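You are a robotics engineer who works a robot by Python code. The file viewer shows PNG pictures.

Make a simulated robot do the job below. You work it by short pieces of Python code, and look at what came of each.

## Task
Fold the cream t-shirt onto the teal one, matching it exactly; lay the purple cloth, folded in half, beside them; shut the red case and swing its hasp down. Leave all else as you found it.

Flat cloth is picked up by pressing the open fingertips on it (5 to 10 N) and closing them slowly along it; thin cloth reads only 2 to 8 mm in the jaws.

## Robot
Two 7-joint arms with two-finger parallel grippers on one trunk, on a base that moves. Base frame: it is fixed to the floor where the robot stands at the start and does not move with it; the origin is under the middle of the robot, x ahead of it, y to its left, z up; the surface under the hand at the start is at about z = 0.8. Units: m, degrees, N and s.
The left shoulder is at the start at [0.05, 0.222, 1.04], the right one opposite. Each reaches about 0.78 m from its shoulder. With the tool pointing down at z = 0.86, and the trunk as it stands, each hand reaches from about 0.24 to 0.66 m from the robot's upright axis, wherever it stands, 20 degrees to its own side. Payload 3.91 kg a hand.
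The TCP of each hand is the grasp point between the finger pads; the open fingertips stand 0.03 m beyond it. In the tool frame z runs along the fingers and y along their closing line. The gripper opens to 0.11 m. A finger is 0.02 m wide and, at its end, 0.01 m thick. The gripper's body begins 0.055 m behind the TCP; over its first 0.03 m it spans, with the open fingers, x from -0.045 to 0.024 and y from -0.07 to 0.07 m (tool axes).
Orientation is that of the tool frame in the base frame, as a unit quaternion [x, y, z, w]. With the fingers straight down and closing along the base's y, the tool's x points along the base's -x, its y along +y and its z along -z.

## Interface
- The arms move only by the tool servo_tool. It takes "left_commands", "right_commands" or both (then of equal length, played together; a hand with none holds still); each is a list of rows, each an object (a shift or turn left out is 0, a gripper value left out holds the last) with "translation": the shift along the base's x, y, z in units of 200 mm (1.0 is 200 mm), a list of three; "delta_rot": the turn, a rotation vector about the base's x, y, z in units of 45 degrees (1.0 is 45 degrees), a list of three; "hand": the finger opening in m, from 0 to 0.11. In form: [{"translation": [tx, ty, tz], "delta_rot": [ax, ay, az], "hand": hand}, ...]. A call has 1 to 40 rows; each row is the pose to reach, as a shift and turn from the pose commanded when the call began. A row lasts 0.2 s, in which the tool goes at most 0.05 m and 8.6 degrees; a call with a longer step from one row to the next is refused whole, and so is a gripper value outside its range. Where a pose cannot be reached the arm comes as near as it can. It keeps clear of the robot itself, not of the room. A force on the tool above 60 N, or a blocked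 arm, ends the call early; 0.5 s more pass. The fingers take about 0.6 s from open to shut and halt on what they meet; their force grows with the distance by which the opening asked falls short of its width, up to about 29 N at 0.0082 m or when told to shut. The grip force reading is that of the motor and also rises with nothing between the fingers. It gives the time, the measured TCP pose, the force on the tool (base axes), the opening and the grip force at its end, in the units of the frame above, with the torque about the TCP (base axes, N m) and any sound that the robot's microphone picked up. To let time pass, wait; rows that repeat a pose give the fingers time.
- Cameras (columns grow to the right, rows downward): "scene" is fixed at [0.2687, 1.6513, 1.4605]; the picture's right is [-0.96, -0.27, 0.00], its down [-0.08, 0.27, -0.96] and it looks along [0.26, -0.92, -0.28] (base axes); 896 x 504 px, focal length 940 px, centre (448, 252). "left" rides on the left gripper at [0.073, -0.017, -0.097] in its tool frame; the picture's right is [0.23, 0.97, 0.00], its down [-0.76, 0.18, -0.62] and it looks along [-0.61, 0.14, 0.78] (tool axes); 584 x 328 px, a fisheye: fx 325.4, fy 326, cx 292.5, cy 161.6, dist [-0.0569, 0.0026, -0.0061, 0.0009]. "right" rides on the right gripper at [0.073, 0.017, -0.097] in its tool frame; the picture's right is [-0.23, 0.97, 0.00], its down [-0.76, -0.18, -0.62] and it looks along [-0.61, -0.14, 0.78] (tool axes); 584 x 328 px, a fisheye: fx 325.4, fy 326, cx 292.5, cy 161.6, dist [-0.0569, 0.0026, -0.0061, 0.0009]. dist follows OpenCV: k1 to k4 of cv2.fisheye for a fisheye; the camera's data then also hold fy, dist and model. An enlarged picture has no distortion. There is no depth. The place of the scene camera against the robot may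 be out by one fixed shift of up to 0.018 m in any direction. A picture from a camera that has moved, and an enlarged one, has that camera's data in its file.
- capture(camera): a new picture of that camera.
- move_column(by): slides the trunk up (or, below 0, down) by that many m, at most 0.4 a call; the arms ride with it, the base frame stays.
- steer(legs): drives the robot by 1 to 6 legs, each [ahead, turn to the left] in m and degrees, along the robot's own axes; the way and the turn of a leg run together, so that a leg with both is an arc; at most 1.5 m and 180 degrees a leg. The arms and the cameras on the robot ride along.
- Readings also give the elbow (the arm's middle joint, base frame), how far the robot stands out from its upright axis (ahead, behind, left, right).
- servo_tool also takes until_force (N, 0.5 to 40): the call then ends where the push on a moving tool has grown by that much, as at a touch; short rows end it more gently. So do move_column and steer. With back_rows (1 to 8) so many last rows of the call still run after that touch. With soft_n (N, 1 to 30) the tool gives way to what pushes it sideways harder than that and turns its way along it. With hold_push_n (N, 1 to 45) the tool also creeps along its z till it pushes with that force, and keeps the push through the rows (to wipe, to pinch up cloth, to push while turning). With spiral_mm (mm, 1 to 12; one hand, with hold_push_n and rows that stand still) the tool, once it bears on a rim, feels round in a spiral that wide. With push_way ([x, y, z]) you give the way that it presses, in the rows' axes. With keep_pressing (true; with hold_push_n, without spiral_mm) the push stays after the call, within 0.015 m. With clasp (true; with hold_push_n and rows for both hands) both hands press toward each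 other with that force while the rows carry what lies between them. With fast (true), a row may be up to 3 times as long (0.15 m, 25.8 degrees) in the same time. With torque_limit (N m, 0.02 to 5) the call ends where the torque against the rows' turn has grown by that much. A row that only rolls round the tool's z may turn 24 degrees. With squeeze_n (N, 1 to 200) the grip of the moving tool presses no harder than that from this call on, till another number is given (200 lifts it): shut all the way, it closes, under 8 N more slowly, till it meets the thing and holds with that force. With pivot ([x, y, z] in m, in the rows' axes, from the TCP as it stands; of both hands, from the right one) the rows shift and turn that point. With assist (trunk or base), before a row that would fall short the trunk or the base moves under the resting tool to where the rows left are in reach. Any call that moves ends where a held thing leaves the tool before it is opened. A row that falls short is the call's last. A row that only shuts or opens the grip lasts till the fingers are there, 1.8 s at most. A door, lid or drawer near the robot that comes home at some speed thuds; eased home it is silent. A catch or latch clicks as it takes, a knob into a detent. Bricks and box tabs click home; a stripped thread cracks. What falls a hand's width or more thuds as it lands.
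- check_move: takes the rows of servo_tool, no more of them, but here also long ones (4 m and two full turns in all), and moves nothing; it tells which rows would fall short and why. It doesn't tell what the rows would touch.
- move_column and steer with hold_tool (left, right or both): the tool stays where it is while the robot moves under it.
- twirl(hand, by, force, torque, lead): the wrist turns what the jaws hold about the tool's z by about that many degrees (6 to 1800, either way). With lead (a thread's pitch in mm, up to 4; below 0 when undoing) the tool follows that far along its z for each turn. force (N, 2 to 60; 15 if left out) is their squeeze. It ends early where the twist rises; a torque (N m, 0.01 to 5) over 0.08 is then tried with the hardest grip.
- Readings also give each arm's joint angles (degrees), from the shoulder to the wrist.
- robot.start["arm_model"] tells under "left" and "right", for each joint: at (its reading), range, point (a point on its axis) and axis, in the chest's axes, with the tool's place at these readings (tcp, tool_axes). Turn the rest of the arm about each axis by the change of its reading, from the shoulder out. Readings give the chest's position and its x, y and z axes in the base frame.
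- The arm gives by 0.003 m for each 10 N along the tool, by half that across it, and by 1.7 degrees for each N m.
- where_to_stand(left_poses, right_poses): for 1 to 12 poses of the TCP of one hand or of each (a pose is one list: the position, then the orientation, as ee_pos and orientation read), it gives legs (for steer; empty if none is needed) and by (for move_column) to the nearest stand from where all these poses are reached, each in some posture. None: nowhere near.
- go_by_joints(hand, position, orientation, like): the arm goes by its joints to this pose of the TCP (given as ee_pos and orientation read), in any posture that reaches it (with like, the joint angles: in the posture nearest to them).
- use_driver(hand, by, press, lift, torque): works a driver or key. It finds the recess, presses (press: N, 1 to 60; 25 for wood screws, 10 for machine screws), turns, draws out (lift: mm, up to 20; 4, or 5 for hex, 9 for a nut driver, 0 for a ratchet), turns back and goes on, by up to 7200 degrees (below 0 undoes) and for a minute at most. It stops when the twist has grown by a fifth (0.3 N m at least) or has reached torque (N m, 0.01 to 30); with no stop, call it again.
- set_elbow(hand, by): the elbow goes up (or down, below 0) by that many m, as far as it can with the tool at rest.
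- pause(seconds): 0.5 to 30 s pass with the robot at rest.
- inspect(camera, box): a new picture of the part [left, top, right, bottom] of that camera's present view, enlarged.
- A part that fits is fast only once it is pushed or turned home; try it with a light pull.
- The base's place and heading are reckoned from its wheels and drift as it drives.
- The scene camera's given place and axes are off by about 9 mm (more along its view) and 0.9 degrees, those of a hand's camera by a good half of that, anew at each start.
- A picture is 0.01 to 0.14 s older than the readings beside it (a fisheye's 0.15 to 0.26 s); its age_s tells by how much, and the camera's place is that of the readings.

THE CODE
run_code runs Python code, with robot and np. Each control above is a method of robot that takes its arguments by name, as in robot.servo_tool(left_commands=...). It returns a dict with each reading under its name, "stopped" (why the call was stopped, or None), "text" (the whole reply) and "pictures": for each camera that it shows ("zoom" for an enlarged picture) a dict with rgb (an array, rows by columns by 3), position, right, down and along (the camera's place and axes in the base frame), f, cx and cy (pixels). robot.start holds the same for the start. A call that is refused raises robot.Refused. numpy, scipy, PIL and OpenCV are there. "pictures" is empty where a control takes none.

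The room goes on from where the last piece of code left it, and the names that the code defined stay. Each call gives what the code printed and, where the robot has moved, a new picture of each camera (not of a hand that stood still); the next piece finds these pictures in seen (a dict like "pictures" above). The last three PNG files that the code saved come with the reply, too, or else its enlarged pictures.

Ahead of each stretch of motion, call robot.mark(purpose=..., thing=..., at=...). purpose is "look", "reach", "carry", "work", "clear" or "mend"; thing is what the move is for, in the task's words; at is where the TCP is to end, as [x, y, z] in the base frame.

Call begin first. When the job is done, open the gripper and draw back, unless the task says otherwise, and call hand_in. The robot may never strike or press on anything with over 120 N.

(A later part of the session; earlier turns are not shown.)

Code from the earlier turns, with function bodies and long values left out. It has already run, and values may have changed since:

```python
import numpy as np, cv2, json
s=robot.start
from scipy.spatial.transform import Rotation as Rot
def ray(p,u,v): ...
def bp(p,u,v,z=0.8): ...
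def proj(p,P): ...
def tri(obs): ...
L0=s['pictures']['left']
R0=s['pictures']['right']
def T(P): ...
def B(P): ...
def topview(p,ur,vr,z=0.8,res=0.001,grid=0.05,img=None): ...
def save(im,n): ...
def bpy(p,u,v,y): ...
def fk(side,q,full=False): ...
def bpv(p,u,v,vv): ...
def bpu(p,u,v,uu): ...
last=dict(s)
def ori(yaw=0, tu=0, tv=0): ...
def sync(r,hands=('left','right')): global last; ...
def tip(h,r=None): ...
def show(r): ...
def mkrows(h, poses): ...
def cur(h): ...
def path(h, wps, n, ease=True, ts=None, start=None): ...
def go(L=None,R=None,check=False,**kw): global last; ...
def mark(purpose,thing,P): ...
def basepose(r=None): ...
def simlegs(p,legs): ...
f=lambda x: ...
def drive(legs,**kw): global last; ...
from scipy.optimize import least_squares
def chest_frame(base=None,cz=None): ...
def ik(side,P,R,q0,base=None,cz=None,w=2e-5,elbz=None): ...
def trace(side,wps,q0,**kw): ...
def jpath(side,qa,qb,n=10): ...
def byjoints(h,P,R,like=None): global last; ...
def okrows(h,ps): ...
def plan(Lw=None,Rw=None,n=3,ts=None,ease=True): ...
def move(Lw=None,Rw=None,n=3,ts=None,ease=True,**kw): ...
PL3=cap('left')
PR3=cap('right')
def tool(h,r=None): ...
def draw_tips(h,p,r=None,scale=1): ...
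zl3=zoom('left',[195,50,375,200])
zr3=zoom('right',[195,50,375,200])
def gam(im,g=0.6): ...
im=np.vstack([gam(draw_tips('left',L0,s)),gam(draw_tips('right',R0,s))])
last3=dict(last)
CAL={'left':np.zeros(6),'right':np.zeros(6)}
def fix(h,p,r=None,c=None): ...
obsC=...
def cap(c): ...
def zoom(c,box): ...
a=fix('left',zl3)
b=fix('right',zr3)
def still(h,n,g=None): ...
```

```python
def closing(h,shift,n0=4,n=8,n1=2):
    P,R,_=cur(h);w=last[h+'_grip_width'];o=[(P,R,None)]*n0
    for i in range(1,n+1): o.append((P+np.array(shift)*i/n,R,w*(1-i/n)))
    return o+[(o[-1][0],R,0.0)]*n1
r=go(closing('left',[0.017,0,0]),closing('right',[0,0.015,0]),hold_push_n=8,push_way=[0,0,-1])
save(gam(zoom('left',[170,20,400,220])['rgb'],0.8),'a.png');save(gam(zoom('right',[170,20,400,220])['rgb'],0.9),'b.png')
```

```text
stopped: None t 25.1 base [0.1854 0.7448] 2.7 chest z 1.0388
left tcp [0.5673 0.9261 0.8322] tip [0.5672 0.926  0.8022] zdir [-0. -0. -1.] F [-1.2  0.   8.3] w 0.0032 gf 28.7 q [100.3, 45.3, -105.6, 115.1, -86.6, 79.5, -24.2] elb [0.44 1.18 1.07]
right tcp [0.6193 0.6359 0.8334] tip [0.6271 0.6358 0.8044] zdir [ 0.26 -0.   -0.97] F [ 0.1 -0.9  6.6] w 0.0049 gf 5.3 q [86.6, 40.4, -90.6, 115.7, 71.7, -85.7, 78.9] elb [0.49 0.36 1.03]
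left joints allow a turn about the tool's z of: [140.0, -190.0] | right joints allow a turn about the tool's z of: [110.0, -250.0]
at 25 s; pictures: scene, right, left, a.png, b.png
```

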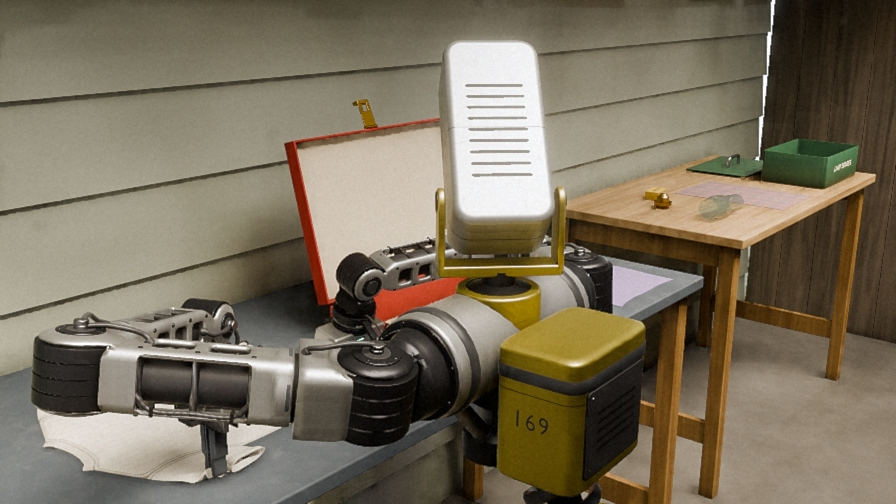

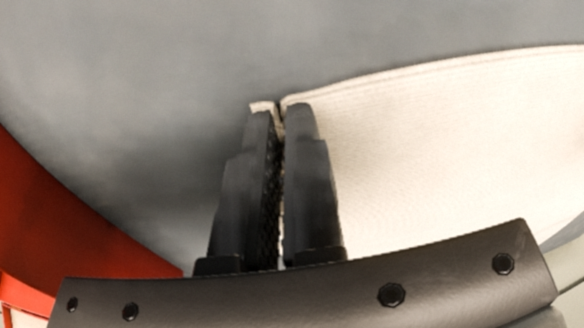

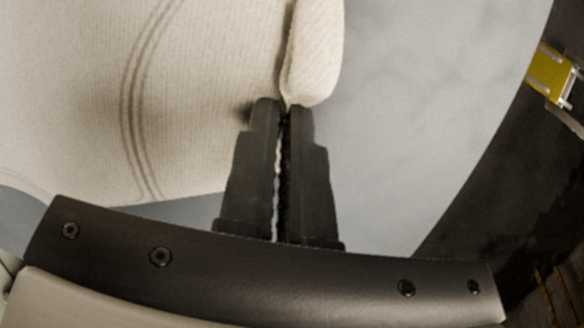

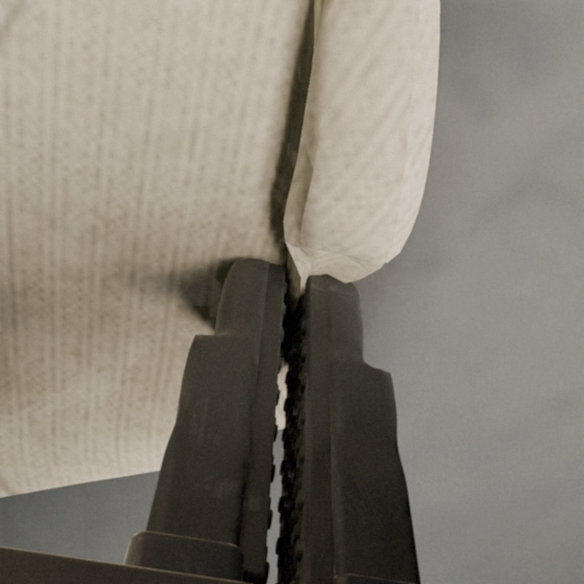

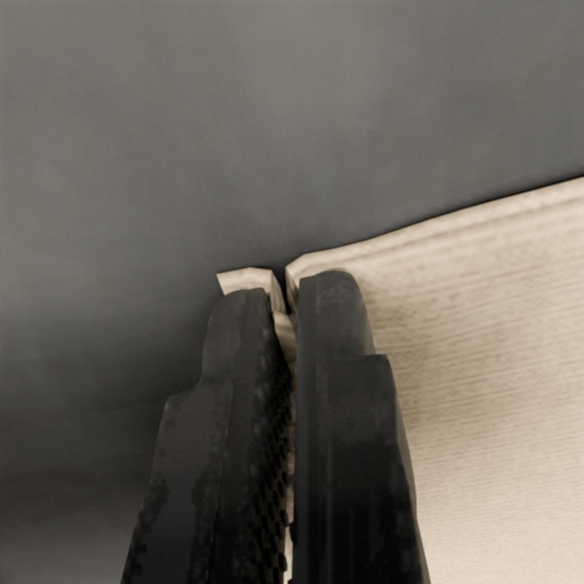

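```python
r=robot.pause(seconds=0.5);last={**last,**r};show(last)
mark('carry','cream t-shirt',[0.447,0.926,0.845])
move([([0.555,0.926,0.814],ori(90,-2),0),([0.447,0.926,0.815],ori(90,-10),0)],[([0.615,0.635,0.815],ori(0,14),0),([0.507,0.635,0.815],ori(0,8),0)],n=12,ts=[1,4])
PL4=cap('left');PR4=cap('right');PS4=cap('scene')
save(topview(PS4,(0.40,1.05),(0.5,1.15),z=0.804,res=0.001),'a.png')
save(topview(PR4,(0.42,1.0),(0.48,0.96),z=0.803,res=0.0008,grid=0.05),'b.png')
save(topview(PL4,(0.40,0.9),(0.8,1.15),z=0.803,res=0.0008,grid=0.05),'c.png')
```

```text
stopped: None t 25.6 base [0.1854 0.7448] 2.7 chest z 1.0389
left tcp [0.5674 0.926  0.8323] tip [0.5672 0.9259 0.8023] zdir [-0. -0. -1.] F [-1.2  0.1  8.2] w 0.0032 gf 29.0 q [100.3, 45.3, -105.6, 115.1, -86.6, 79.5, -24.2] elb [0.44 1.18 1.07]
right tcp [0.6193 0.6359 0.8334] tip [0.6271 0.6359 0.8044] zdir [ 0.26  0.   -0.97] F [ 0.3 -0.9  6.5] w 0.0049 gf 5.2 q [86.6, 40.4, -90.6, 115.8, 71.7, -85.6, 78.9] elb [0.49 0.36 1.03]
every row is in reach
stopped: None t 28.5 base [0.1854 0.7448] 2.7 chest z 1.0408
left tcp [0.453  0.9263 0.8414] tip [0.448  0.9264 0.8118] zdir [-0.17  0.   -0.99] F [ 0.8 -0.8 -1. ] w 0.0032 gf 29.5 q [101.4, 52.0, -105.2, 134.2, -79.7, 82.9, -12.5] elb [0.41 1.2  1.08]
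right tcp [0.5029 0.6346 0.8416] tip [0.507  0.6347 0.8119] zdir [ 0.14  0.   -0.99] F [1.3 0.3 0.5] w 0.0049 gf 4.4 q [85.5, 43.6, -88.1, 136.0, 78.9, -91.8, 94.6] elb [0.48 0.34 1.02]
left joints allow a turn about the tool's z of: [160.0, -190.0] | right joints allow a turn about the tool's z of: [80.0, -270.0]
at 28 s; pictures: scene, right, left, a.png, b.png, c.png
```

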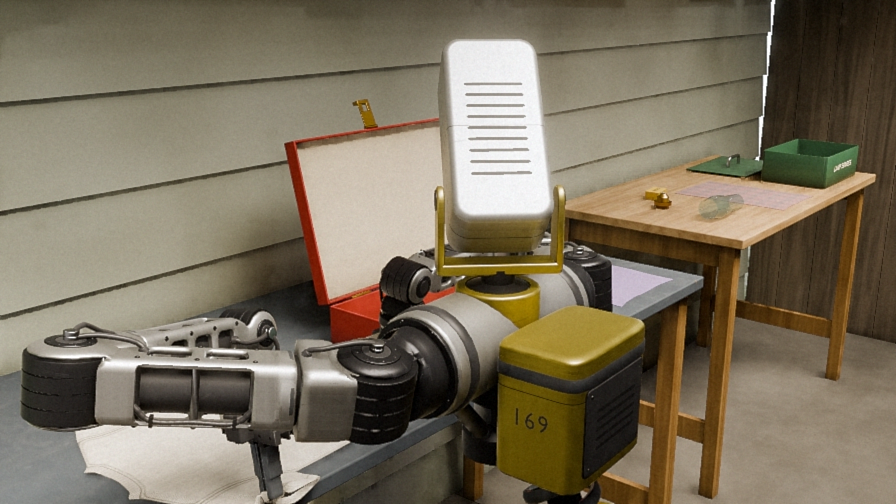

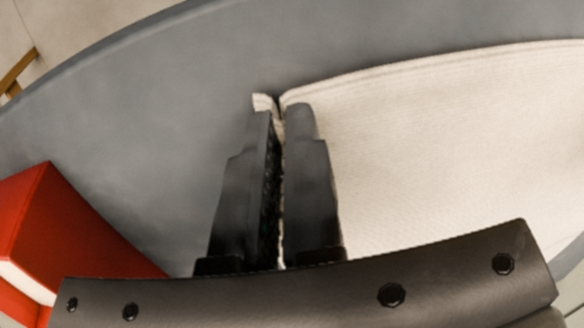

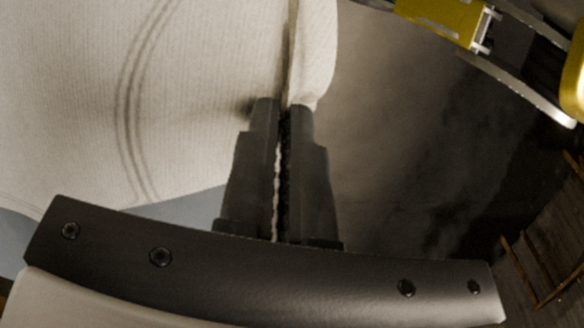

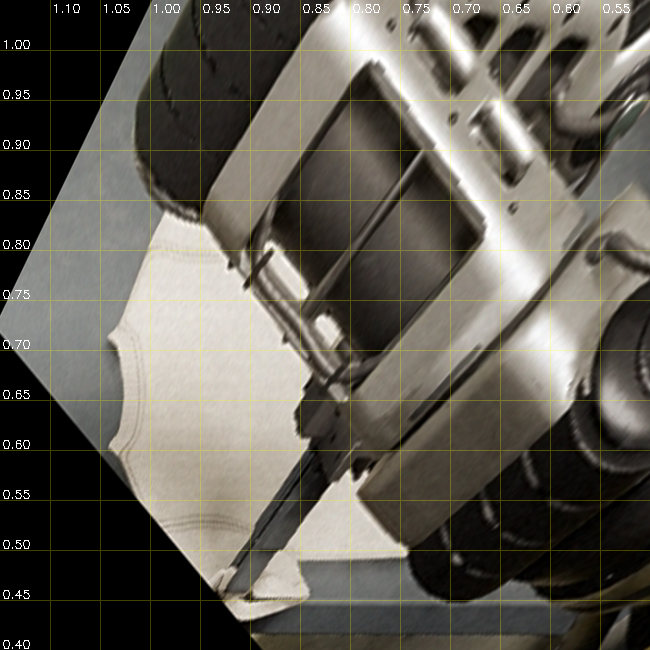

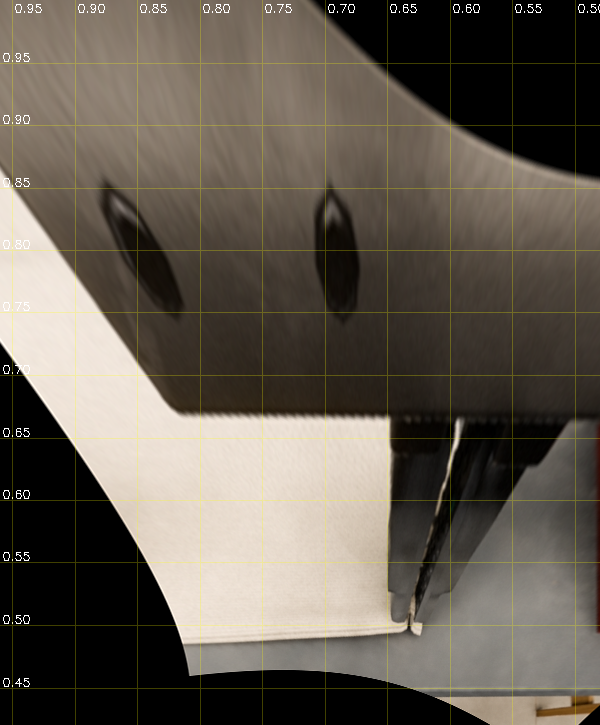

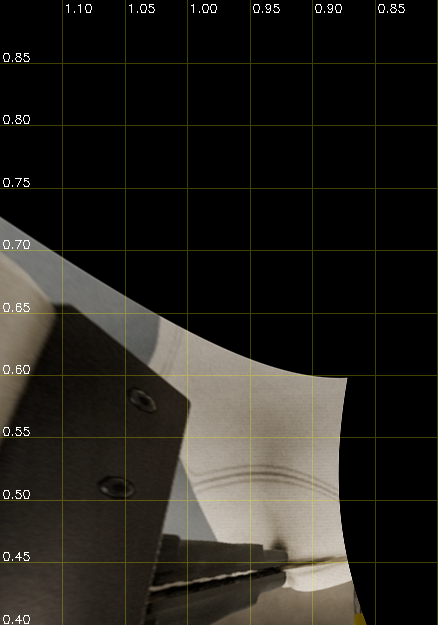

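```python
um=0.563
Lw=[];Rw=[];N=8
for i in range(1,N+1):
    f=i/N;th=np.pi*f
    rho=0.115
    Lw.append(([um-rho*np.cos(th),0.926,0.814+0.003*f+0.88*rho*np.sin(th)],ori(90,-10-15*f),None))
    tl=8-58*f;Ro=ori(0,tl);rho=0.047
    c=np.array([um-rho*np.cos(th),0.635,0.815-0.002*f+0.95*rho*np.sin(th)])
    Rw.append((c+T(Ro.apply([0.01,0,0])),Ro,None))
mark('work','cream t-shirt',[0.69,0.926,0.845])
move(Lw,Rw,n=16,ts=list(range(1,N+1)))
```

```text
every row is in reach
stopped: None t 32.1 base [0.1854 0.7448] 2.7 chest z 1.0391
left tcp [0.6913 0.9263 0.8407] tip [0.6786 0.9264 0.8135] zdir [-0.42  0.   -0.91] F [0.4 0.2 0.7] w 0.0032 gf 29.1 q [92.7, 16.3, -103.3, 48.9, -67.7, 104.2, -60.0] elb [0.51 1.05 1.05]
right tcp [0.6262 0.6347 0.8368] tip [0.6032 0.6348 0.8176] zdir [-0.77  0.   -0.64] F [4.4 1.5 1.6] w 0.0049 gf 4.9 q [88.8, 15.2, -107.4, 51.3, 131.8, -115.3, 40.8] elb [0.54 0.48 1.03]
left joints allow a turn about the tool's z of: [110.0, -240.0] | right joints allow a turn about the tool's z of: [140.0, -210.0]
at 32 s; pictures: scene, right, left
```

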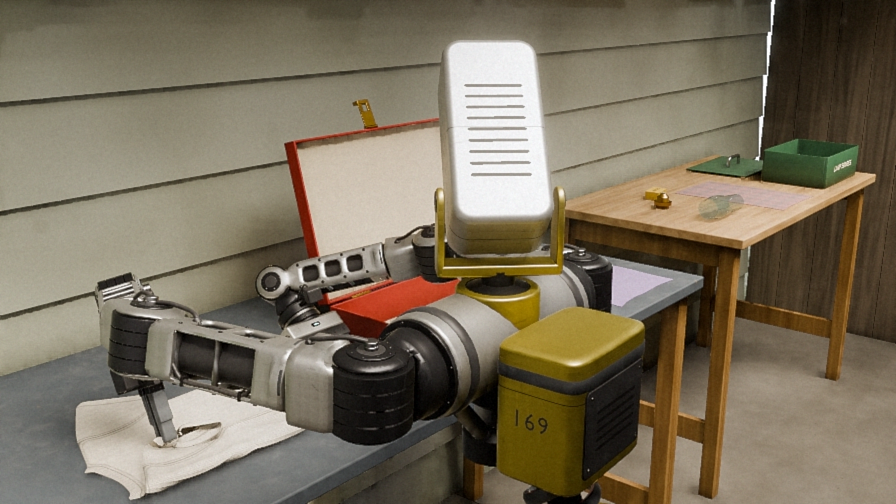

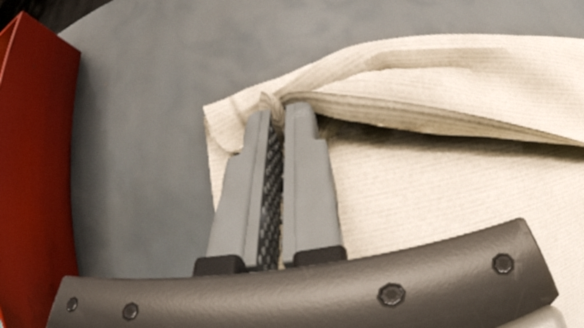

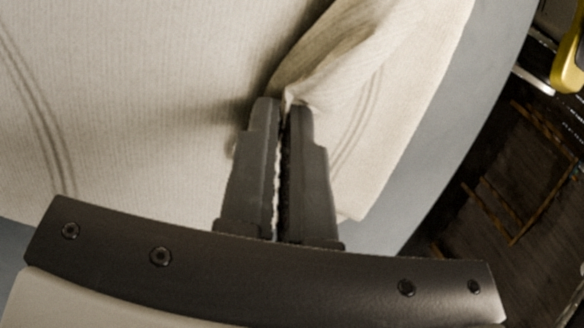

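```python
zs5=zoom('scene',[60,370,320,504]);save(zs5['rgb'],'a.png')
PL5=cap('left');PR5=cap('right')
a=topview(zs5,(0.45,0.95),(0.55,1.1),z=0.806,res=0.001)
b=topview(PL5,(0.45,0.95),(0.55,1.1),z=0.806,res=0.001)
c=topview(PR5,(0.45,0.95),(0.5,1.05),z=0.806,res=0.001)
save(np.hstack([a,b,c]),'b.png')
save(zoom('right',[170,10,470,210])['rgb'],'c.png')
```

```text
at 32 s; pictures: a.png, b.png, c.png
```

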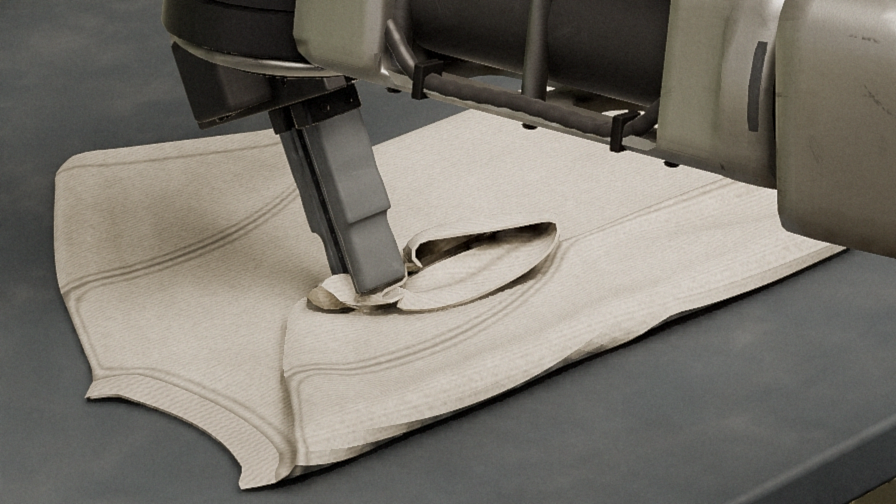

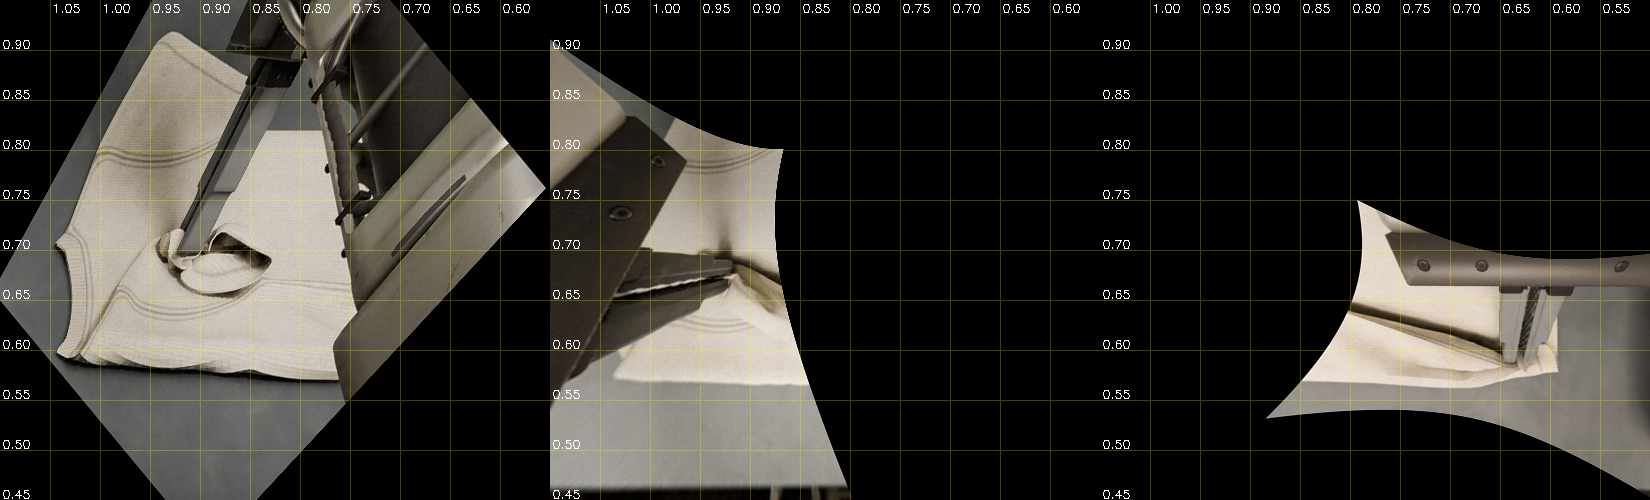

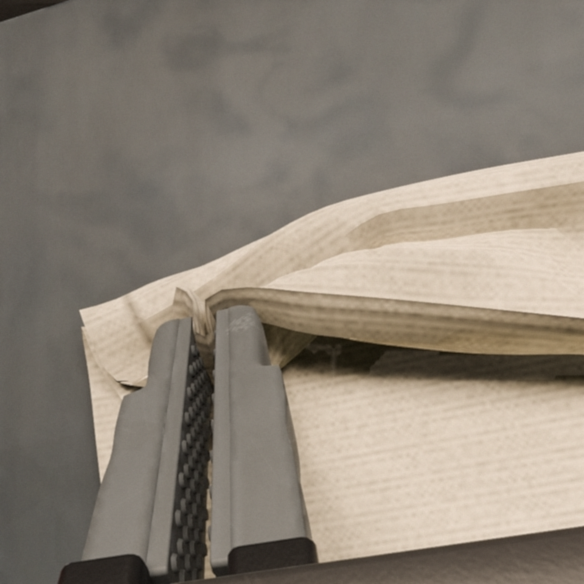

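```python
mark('clear','cream t-shirt',[0.70,0.926,0.85])
move([([0.697,0.926,0.821],ori(90,-15),0.04)],[([0.605,0.622,0.819],ori(0,-48),0.04)],n=5,ease=False)
save(zoom('scene',[60,370,320,504])['rgb'],'a.png');save(zoom('right',[150,10,450,210])['rgb'],'c.png');save(gam(zoom('left',[150,10,450,230])['rgb'],0.8),'b.png')
```

```text
every row is in reach
stopped: None t 33.6 base [0.1854 0.7448] 2.7 chest z 1.0391
left tcp [0.7058 0.9263 0.8464] tip [0.6982 0.9263 0.8174] zdir [-0.25 -0.   -0.97] F [ 1.9  1.1 -0.5] w 0.0403 gf 0.1 q [95.1, 20.6, -102.8, 57.9, -71.9, 95.6, -56.3] elb [0.5  1.07 1.06]
right tcp [0.6273 0.6214 0.8359] tip [0.6049 0.6215 0.816 ] zdir [-0.75  0.   -0.66] F [ 4.4  0.7 -0.8] w 0.0399 gf 0.0 q [89.5, 18.1, -107.2, 54.5, 130.2, -113.7, 40.5] elb [0.54 0.46 1.03]
left joints allow a turn about the tool's z of: [110.0, -240.0] | right joints allow a turn about the tool's z of: [140.0, -210.0]
at 34 s; pictures: scene, right, left, a.png, c.png, b.png
```

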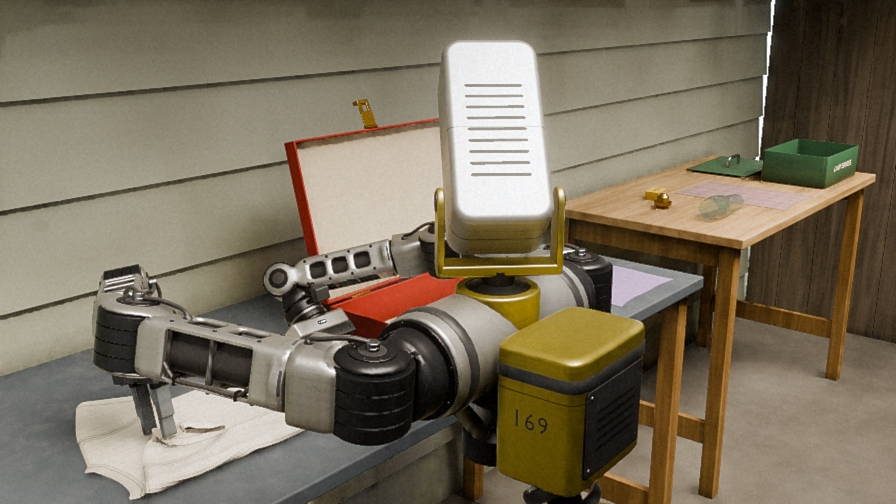

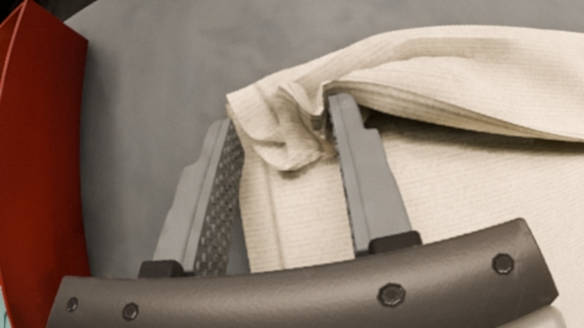

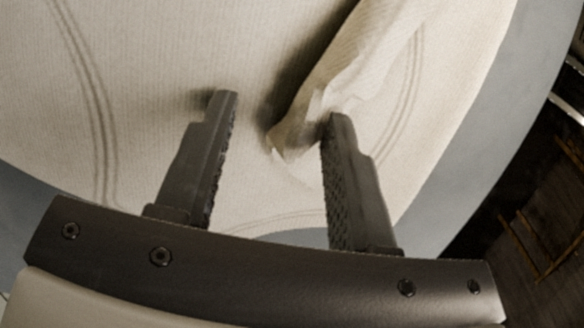

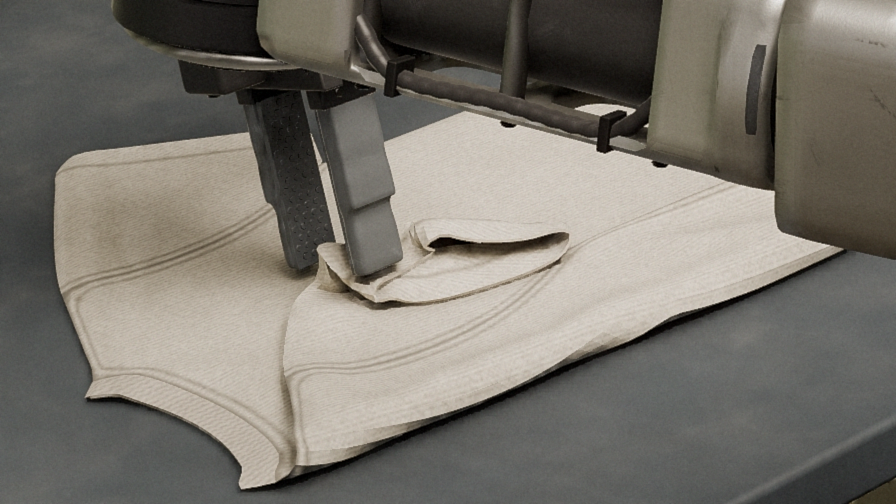

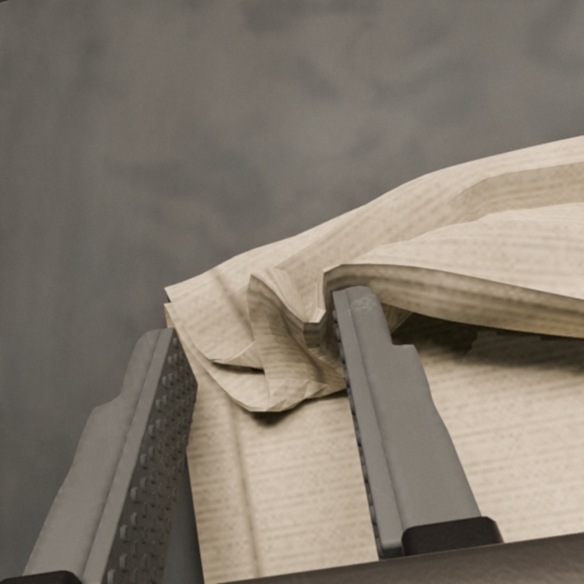

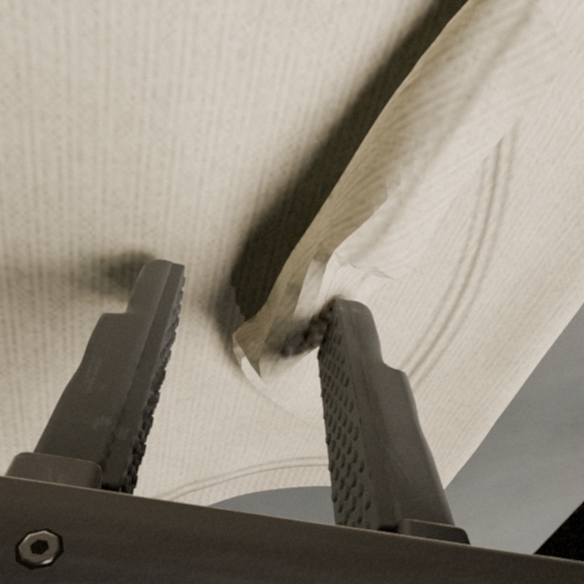

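```python
mark('clear','cream t-shirt',[0.77,0.926,0.90])
move([([0.725,0.926,0.816],ori(90,-5),None),([0.765,0.926,0.818],ori(90,0),None),([0.78,0.926,0.88],ori(90,0),None)],
     [([0.635,0.622,0.820],ori(0,-42),None),([0.675,0.622,0.83],ori(0,-28),None),([0.70,0.622,0.89],ori(0,-5),None)],n=10,ts=[1,2,3.3])
save(zoom('scene',[60,370,320,504])['rgb'],'a.png');save(zoom('right',[150,0,450,210])['rgb'],'c.png')
```

```text
every row is in reach
stopped: None t 36.4 base [0.1854 0.7448] 2.7 chest z 1.0396
left tcp [0.7814 0.927  0.9069] tip [0.7814 0.9269 0.8769] zdir [ 0. -0. -1.] F [ 1.6 -0.3 -0.2] w 0.0403 gf 0.0 q [99.6, 13.3, -100.5, 41.8, -77.7, 91.4, -64.5] elb [0.51 1.03 1.08]
right tcp [0.7023 0.6225 0.9165] tip [0.6996 0.6226 0.8866] zdir [-0.09  0.   -1.  ] F [ 2.3  0.2 -0.1] w 0.0397 gf 0.1 q [107.3, 26.8, -105.7, 74.9, 110.9, -90.1, 47.8] elb [0.51 0.42 1.12]
left joints allow a turn about the tool's z of: [100.0, -240.0] | right joints allow a turn about the tool's z of: [140.0, -220.0]
at 36 s; pictures: scene, right, left, a.png, c.png
```

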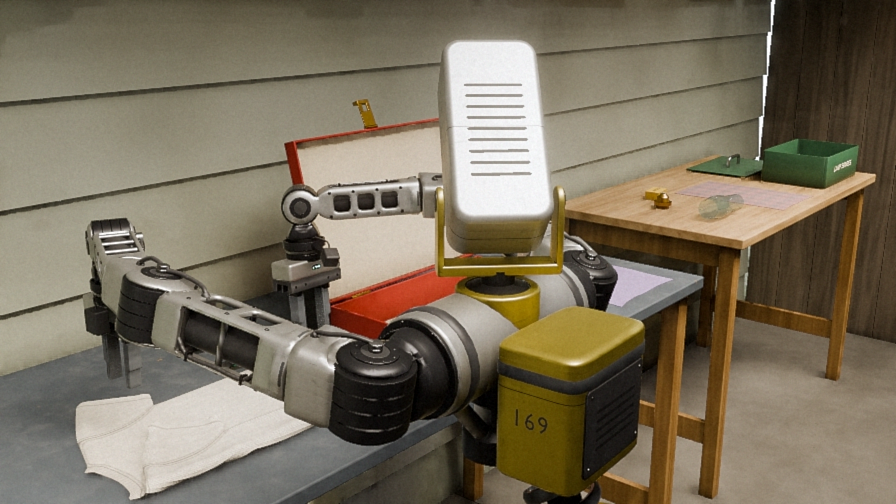

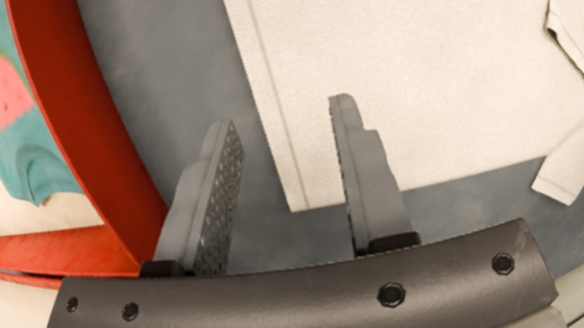

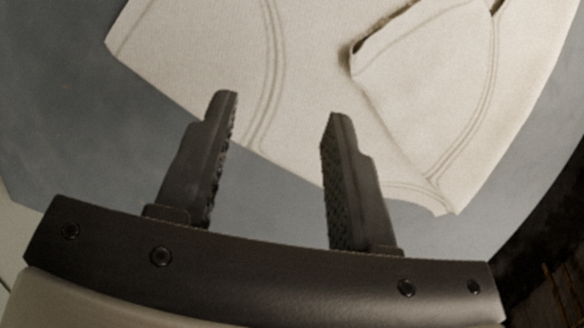

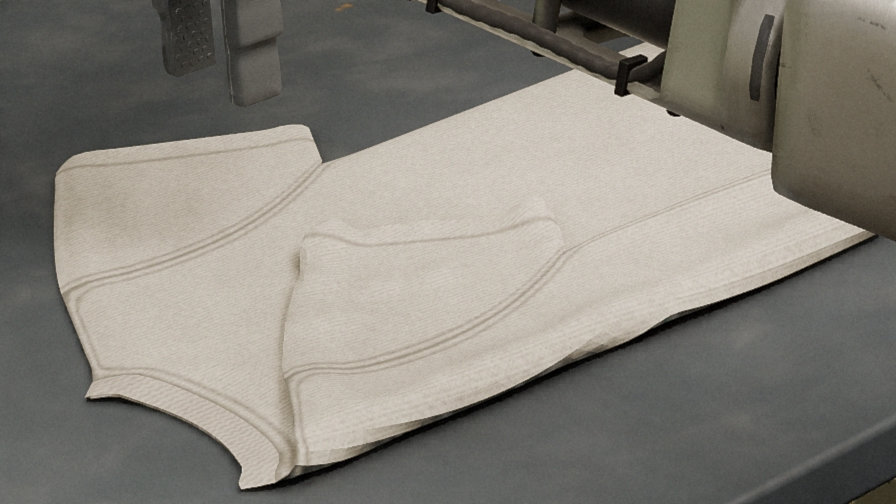

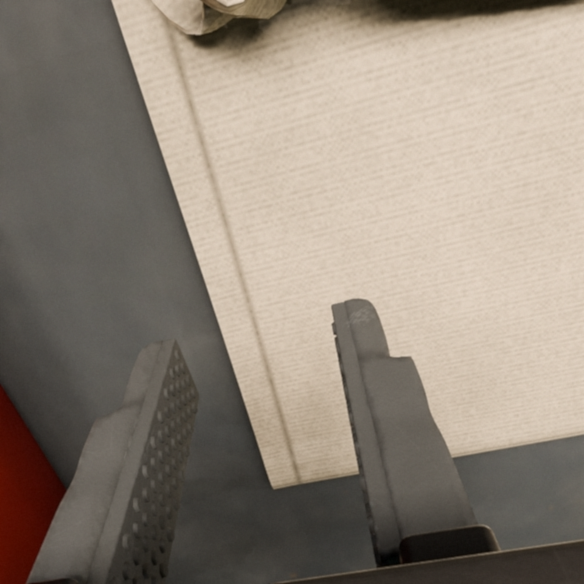

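```python
zr6=zoom('right',[160,0,440,20]);save(zr6['rgb'],'a.png')
PL6=cap('left');PR6=cap('right');zs6=zoom('scene',[60,370,320,504])
a=topview(zs6,(0.5,0.98),(0.55,1.1),z=0.805,res=0.001)
b=topview(PL6,(0.5,0.98),(0.55,1.1),z=0.805,res=0.001)
c=topview(PR6,(0.5,0.98),(0.5,1.05),z=0.804,res=0.001)
save(np.hstack([a,b,c]),'b.png')
save(topview(zr6,(0.52,0.75),(0.55,0.8),z=0.808,res=0.0004,grid=0.02),'c.png')
```

```text
at 36 s; pictures: a.png, b.png, c.png
```

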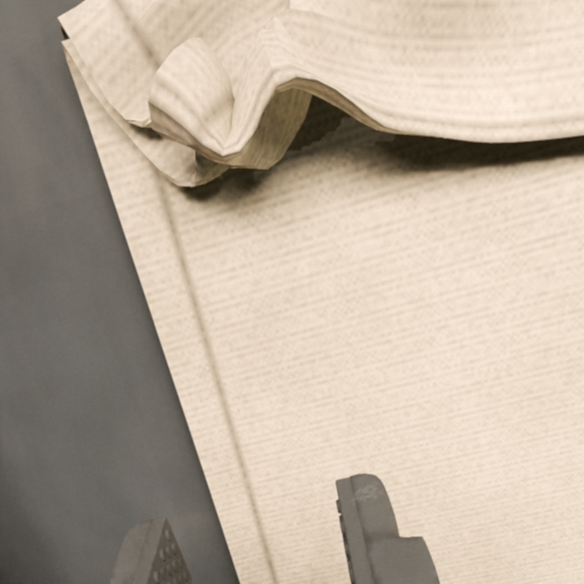

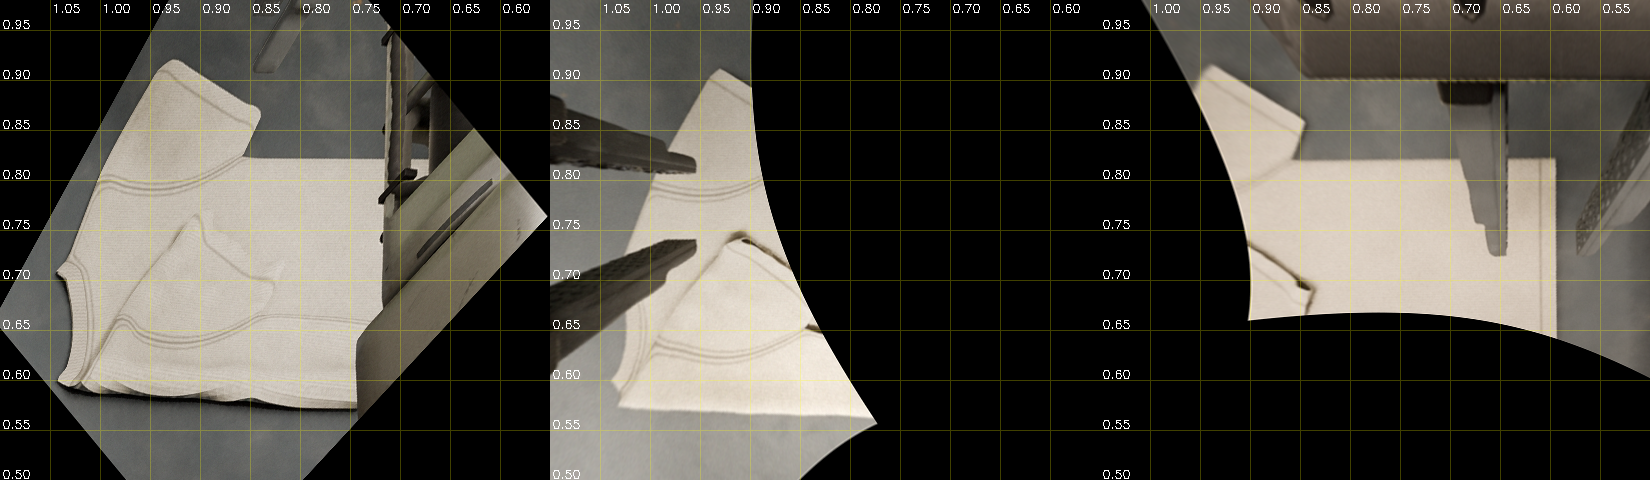

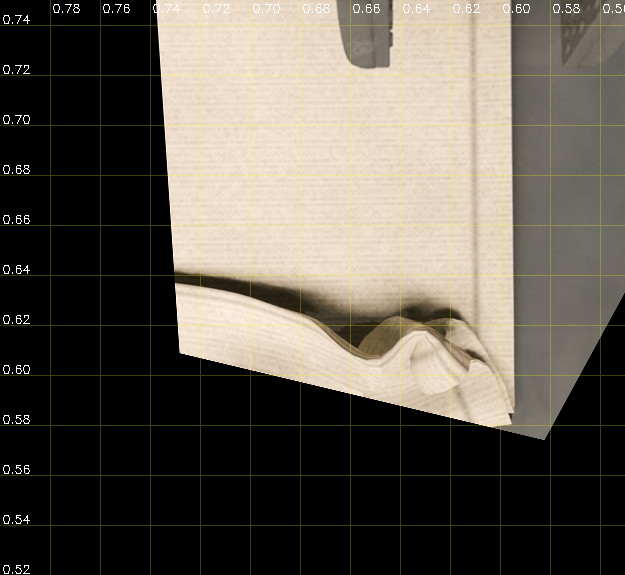

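```python
mark('mend','cream t-shirt',[0.605,0.668,0.865])
move(None,[([0.605,0.668,0.836],ori(80,0),0.014)])
zr7=zoom('right',[140,0,440,120]);save(zr7['rgb'],'a.png')
save(topview(zr7,(0.54,0.72),(0.56,0.78),z=0.81,res=0.0003,grid=0.02),'c.png')
```

```text
every row is in reach
stopped: None t 39.6 base [0.1854 0.7448] 2.7 chest z 1.0408
left tcp [0.7812 0.9269 0.9065] tip [0.7812 0.9268 0.8765] zdir [ 0. -0. -1.] F [ 2.2 -0.1 -0.9] w 0.0403 gf 0.1 q [99.5, 13.3, -100.5, 41.9, -77.7, 91.3, -64.4] elb [0.51 1.03 1.08]
right tcp [0.6041 0.6679 0.8628] tip [0.6041 0.6679 0.8328] zdir [-0. -0. -1.] F [0.8 0.7 0.7] w 0.0146 gf 0.1 q [102.4, 31.4, -102.7, 105.2, 98.7, -81.5, -5.6] elb [0.51 0.4  1.09]
right joints allow a turn about the tool's z of: [180.0, -160.0]
at 40 s; pictures: scene, right, a.png, c.png
```

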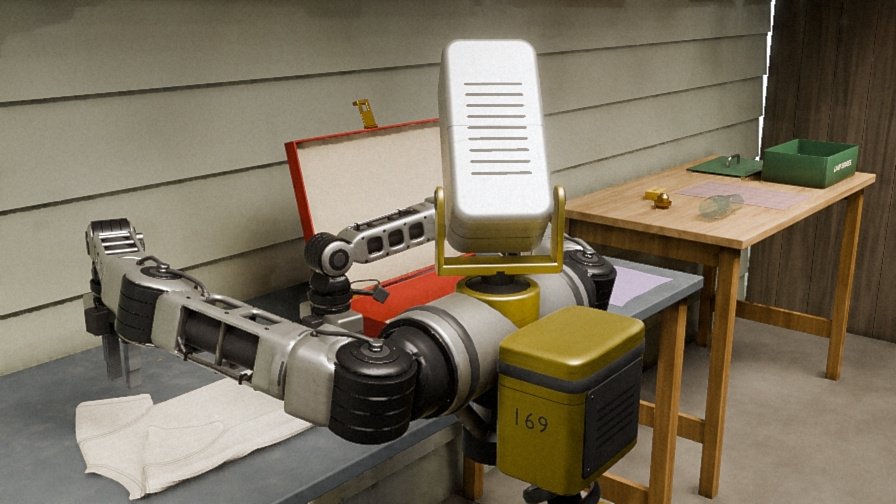

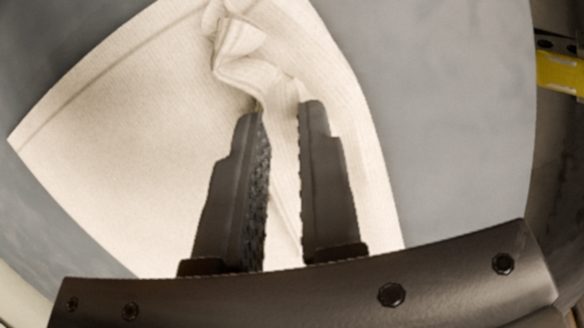

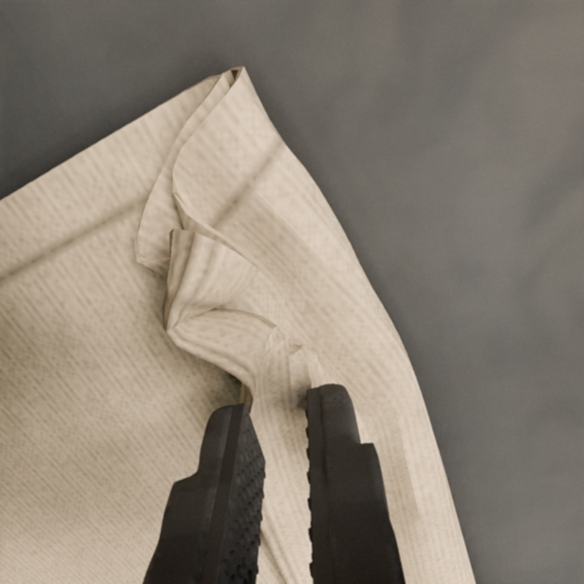

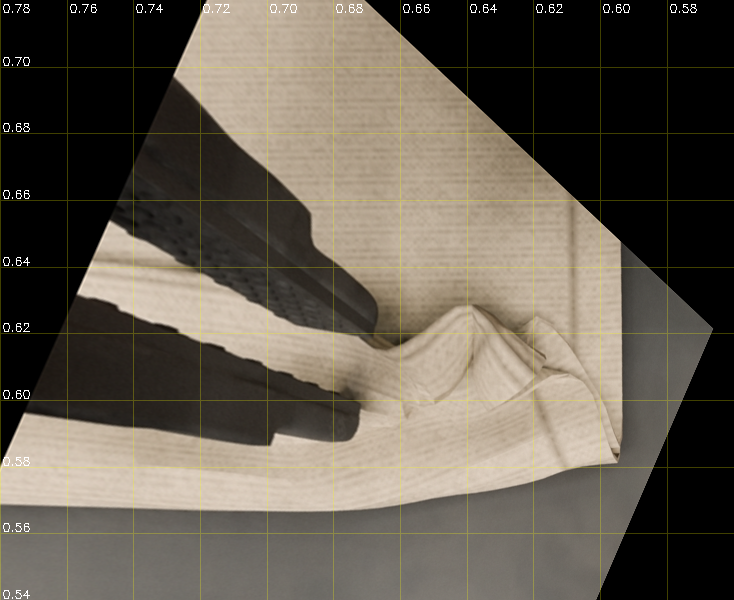

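```python
sync(last)
mark('mend','cream t-shirt',[0.70,0.62,0.90])
move(None,[([0.590,0.664,0.812],None,None),([0.612,0.635,0.809],None,None),([0.655,0.592,0.808],None,None),([0.672,0.585,0.822],None,None),([0.68,0.615,0.87],None,0.042)],n=16,ts=[1,2,3.5,4.2,5.5])
zr8=zoom('right',[200,0,560,200]);save(zr8['rgb'],'a.png')
save(topview(zr8,(0.54,0.72),(0.56,0.78),z=0.807,res=0.0003,grid=0.02),'c.png')
```

```text
every row is in reach
stopped: None t 43.5 base [0.1854 0.7448] 2.7 chest z 1.0393
left tcp [0.7811 0.9268 0.9065] tip [0.7812 0.9268 0.8765] zdir [ 0. -0. -1.] F [ 2.  -0.2 -0.5] w 0.0403 gf 0.0 q [99.6, 13.3, -100.5, 41.8, -77.7, 91.5, -64.5] elb [0.51 1.03 1.08]
right tcp [0.6806 0.6148 0.9   ] tip [0.6804 0.6148 0.87  ] zdir [-0.01 -0.   -1.  ] F [ 0.8 -0.5 -0.1] w 0.0424 gf 0.0 q [104.7, 33.5, -101.8, 87.9, 102.6, -87.1, -24.6] elb [0.5  0.39 1.1 ]
right joints allow a turn about the tool's z of: [200.0, -140.0]
at 44 s; pictures: scene, right, a.png, c.png
```

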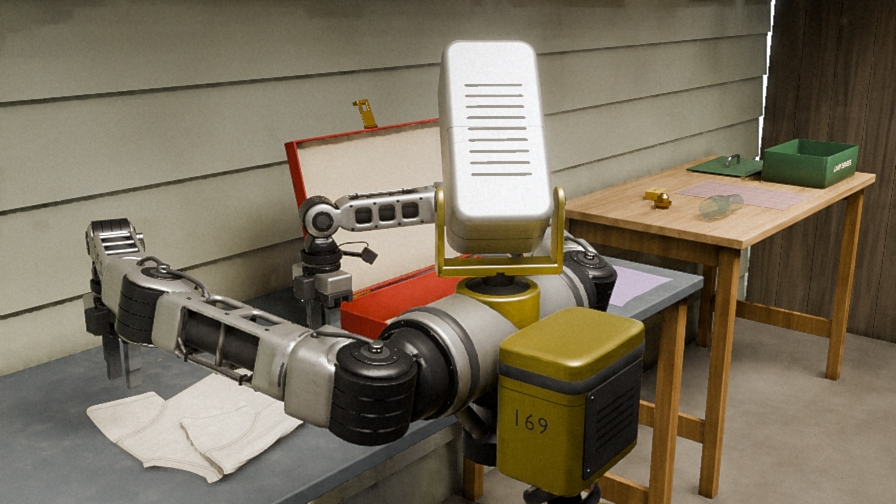

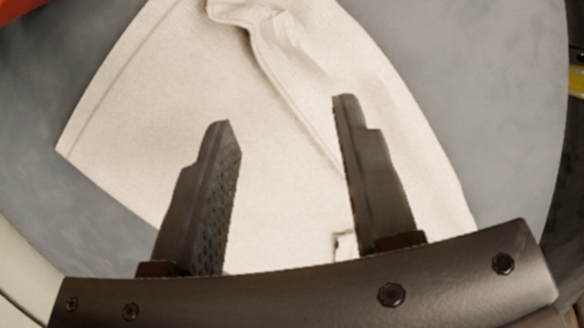

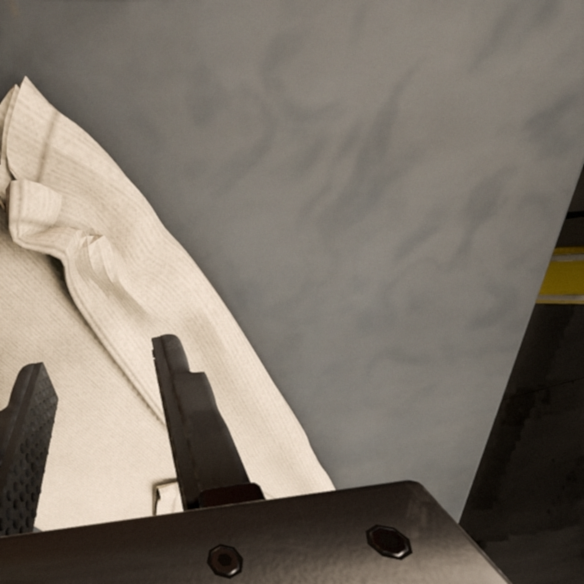

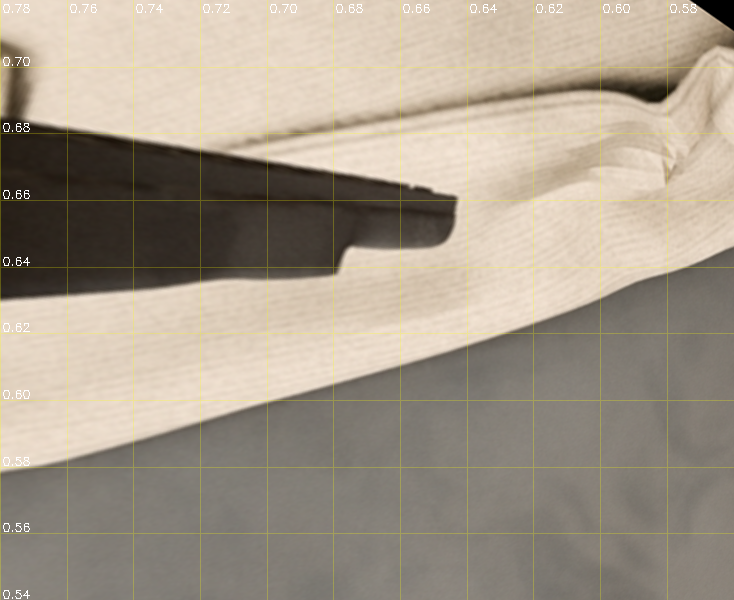

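```python
PL8=cap('left');PR8=cap('right');zs8=zoom('scene',[60,370,320,504]);zr8=zoom('right',[40,0,480,60])
a=topview(zs8,(0.48,0.98),(0.45,1.05),z=0.805,res=0.001)
b=topview(PL8,(0.48,0.98),(0.45,1.05),z=0.805,res=0.001)
c=topview(zr8,(0.48,0.98),(0.45,1.05),z=0.804,res=0.001)
save(np.hstack([a,b,c]),'b.png');save(zs8['rgb'],'a.png');save(zoom('right',[160,0,340,30])['rgb'],'c.png')
```

```text
at 44 s; pictures: b.png, a.png, c.png
```

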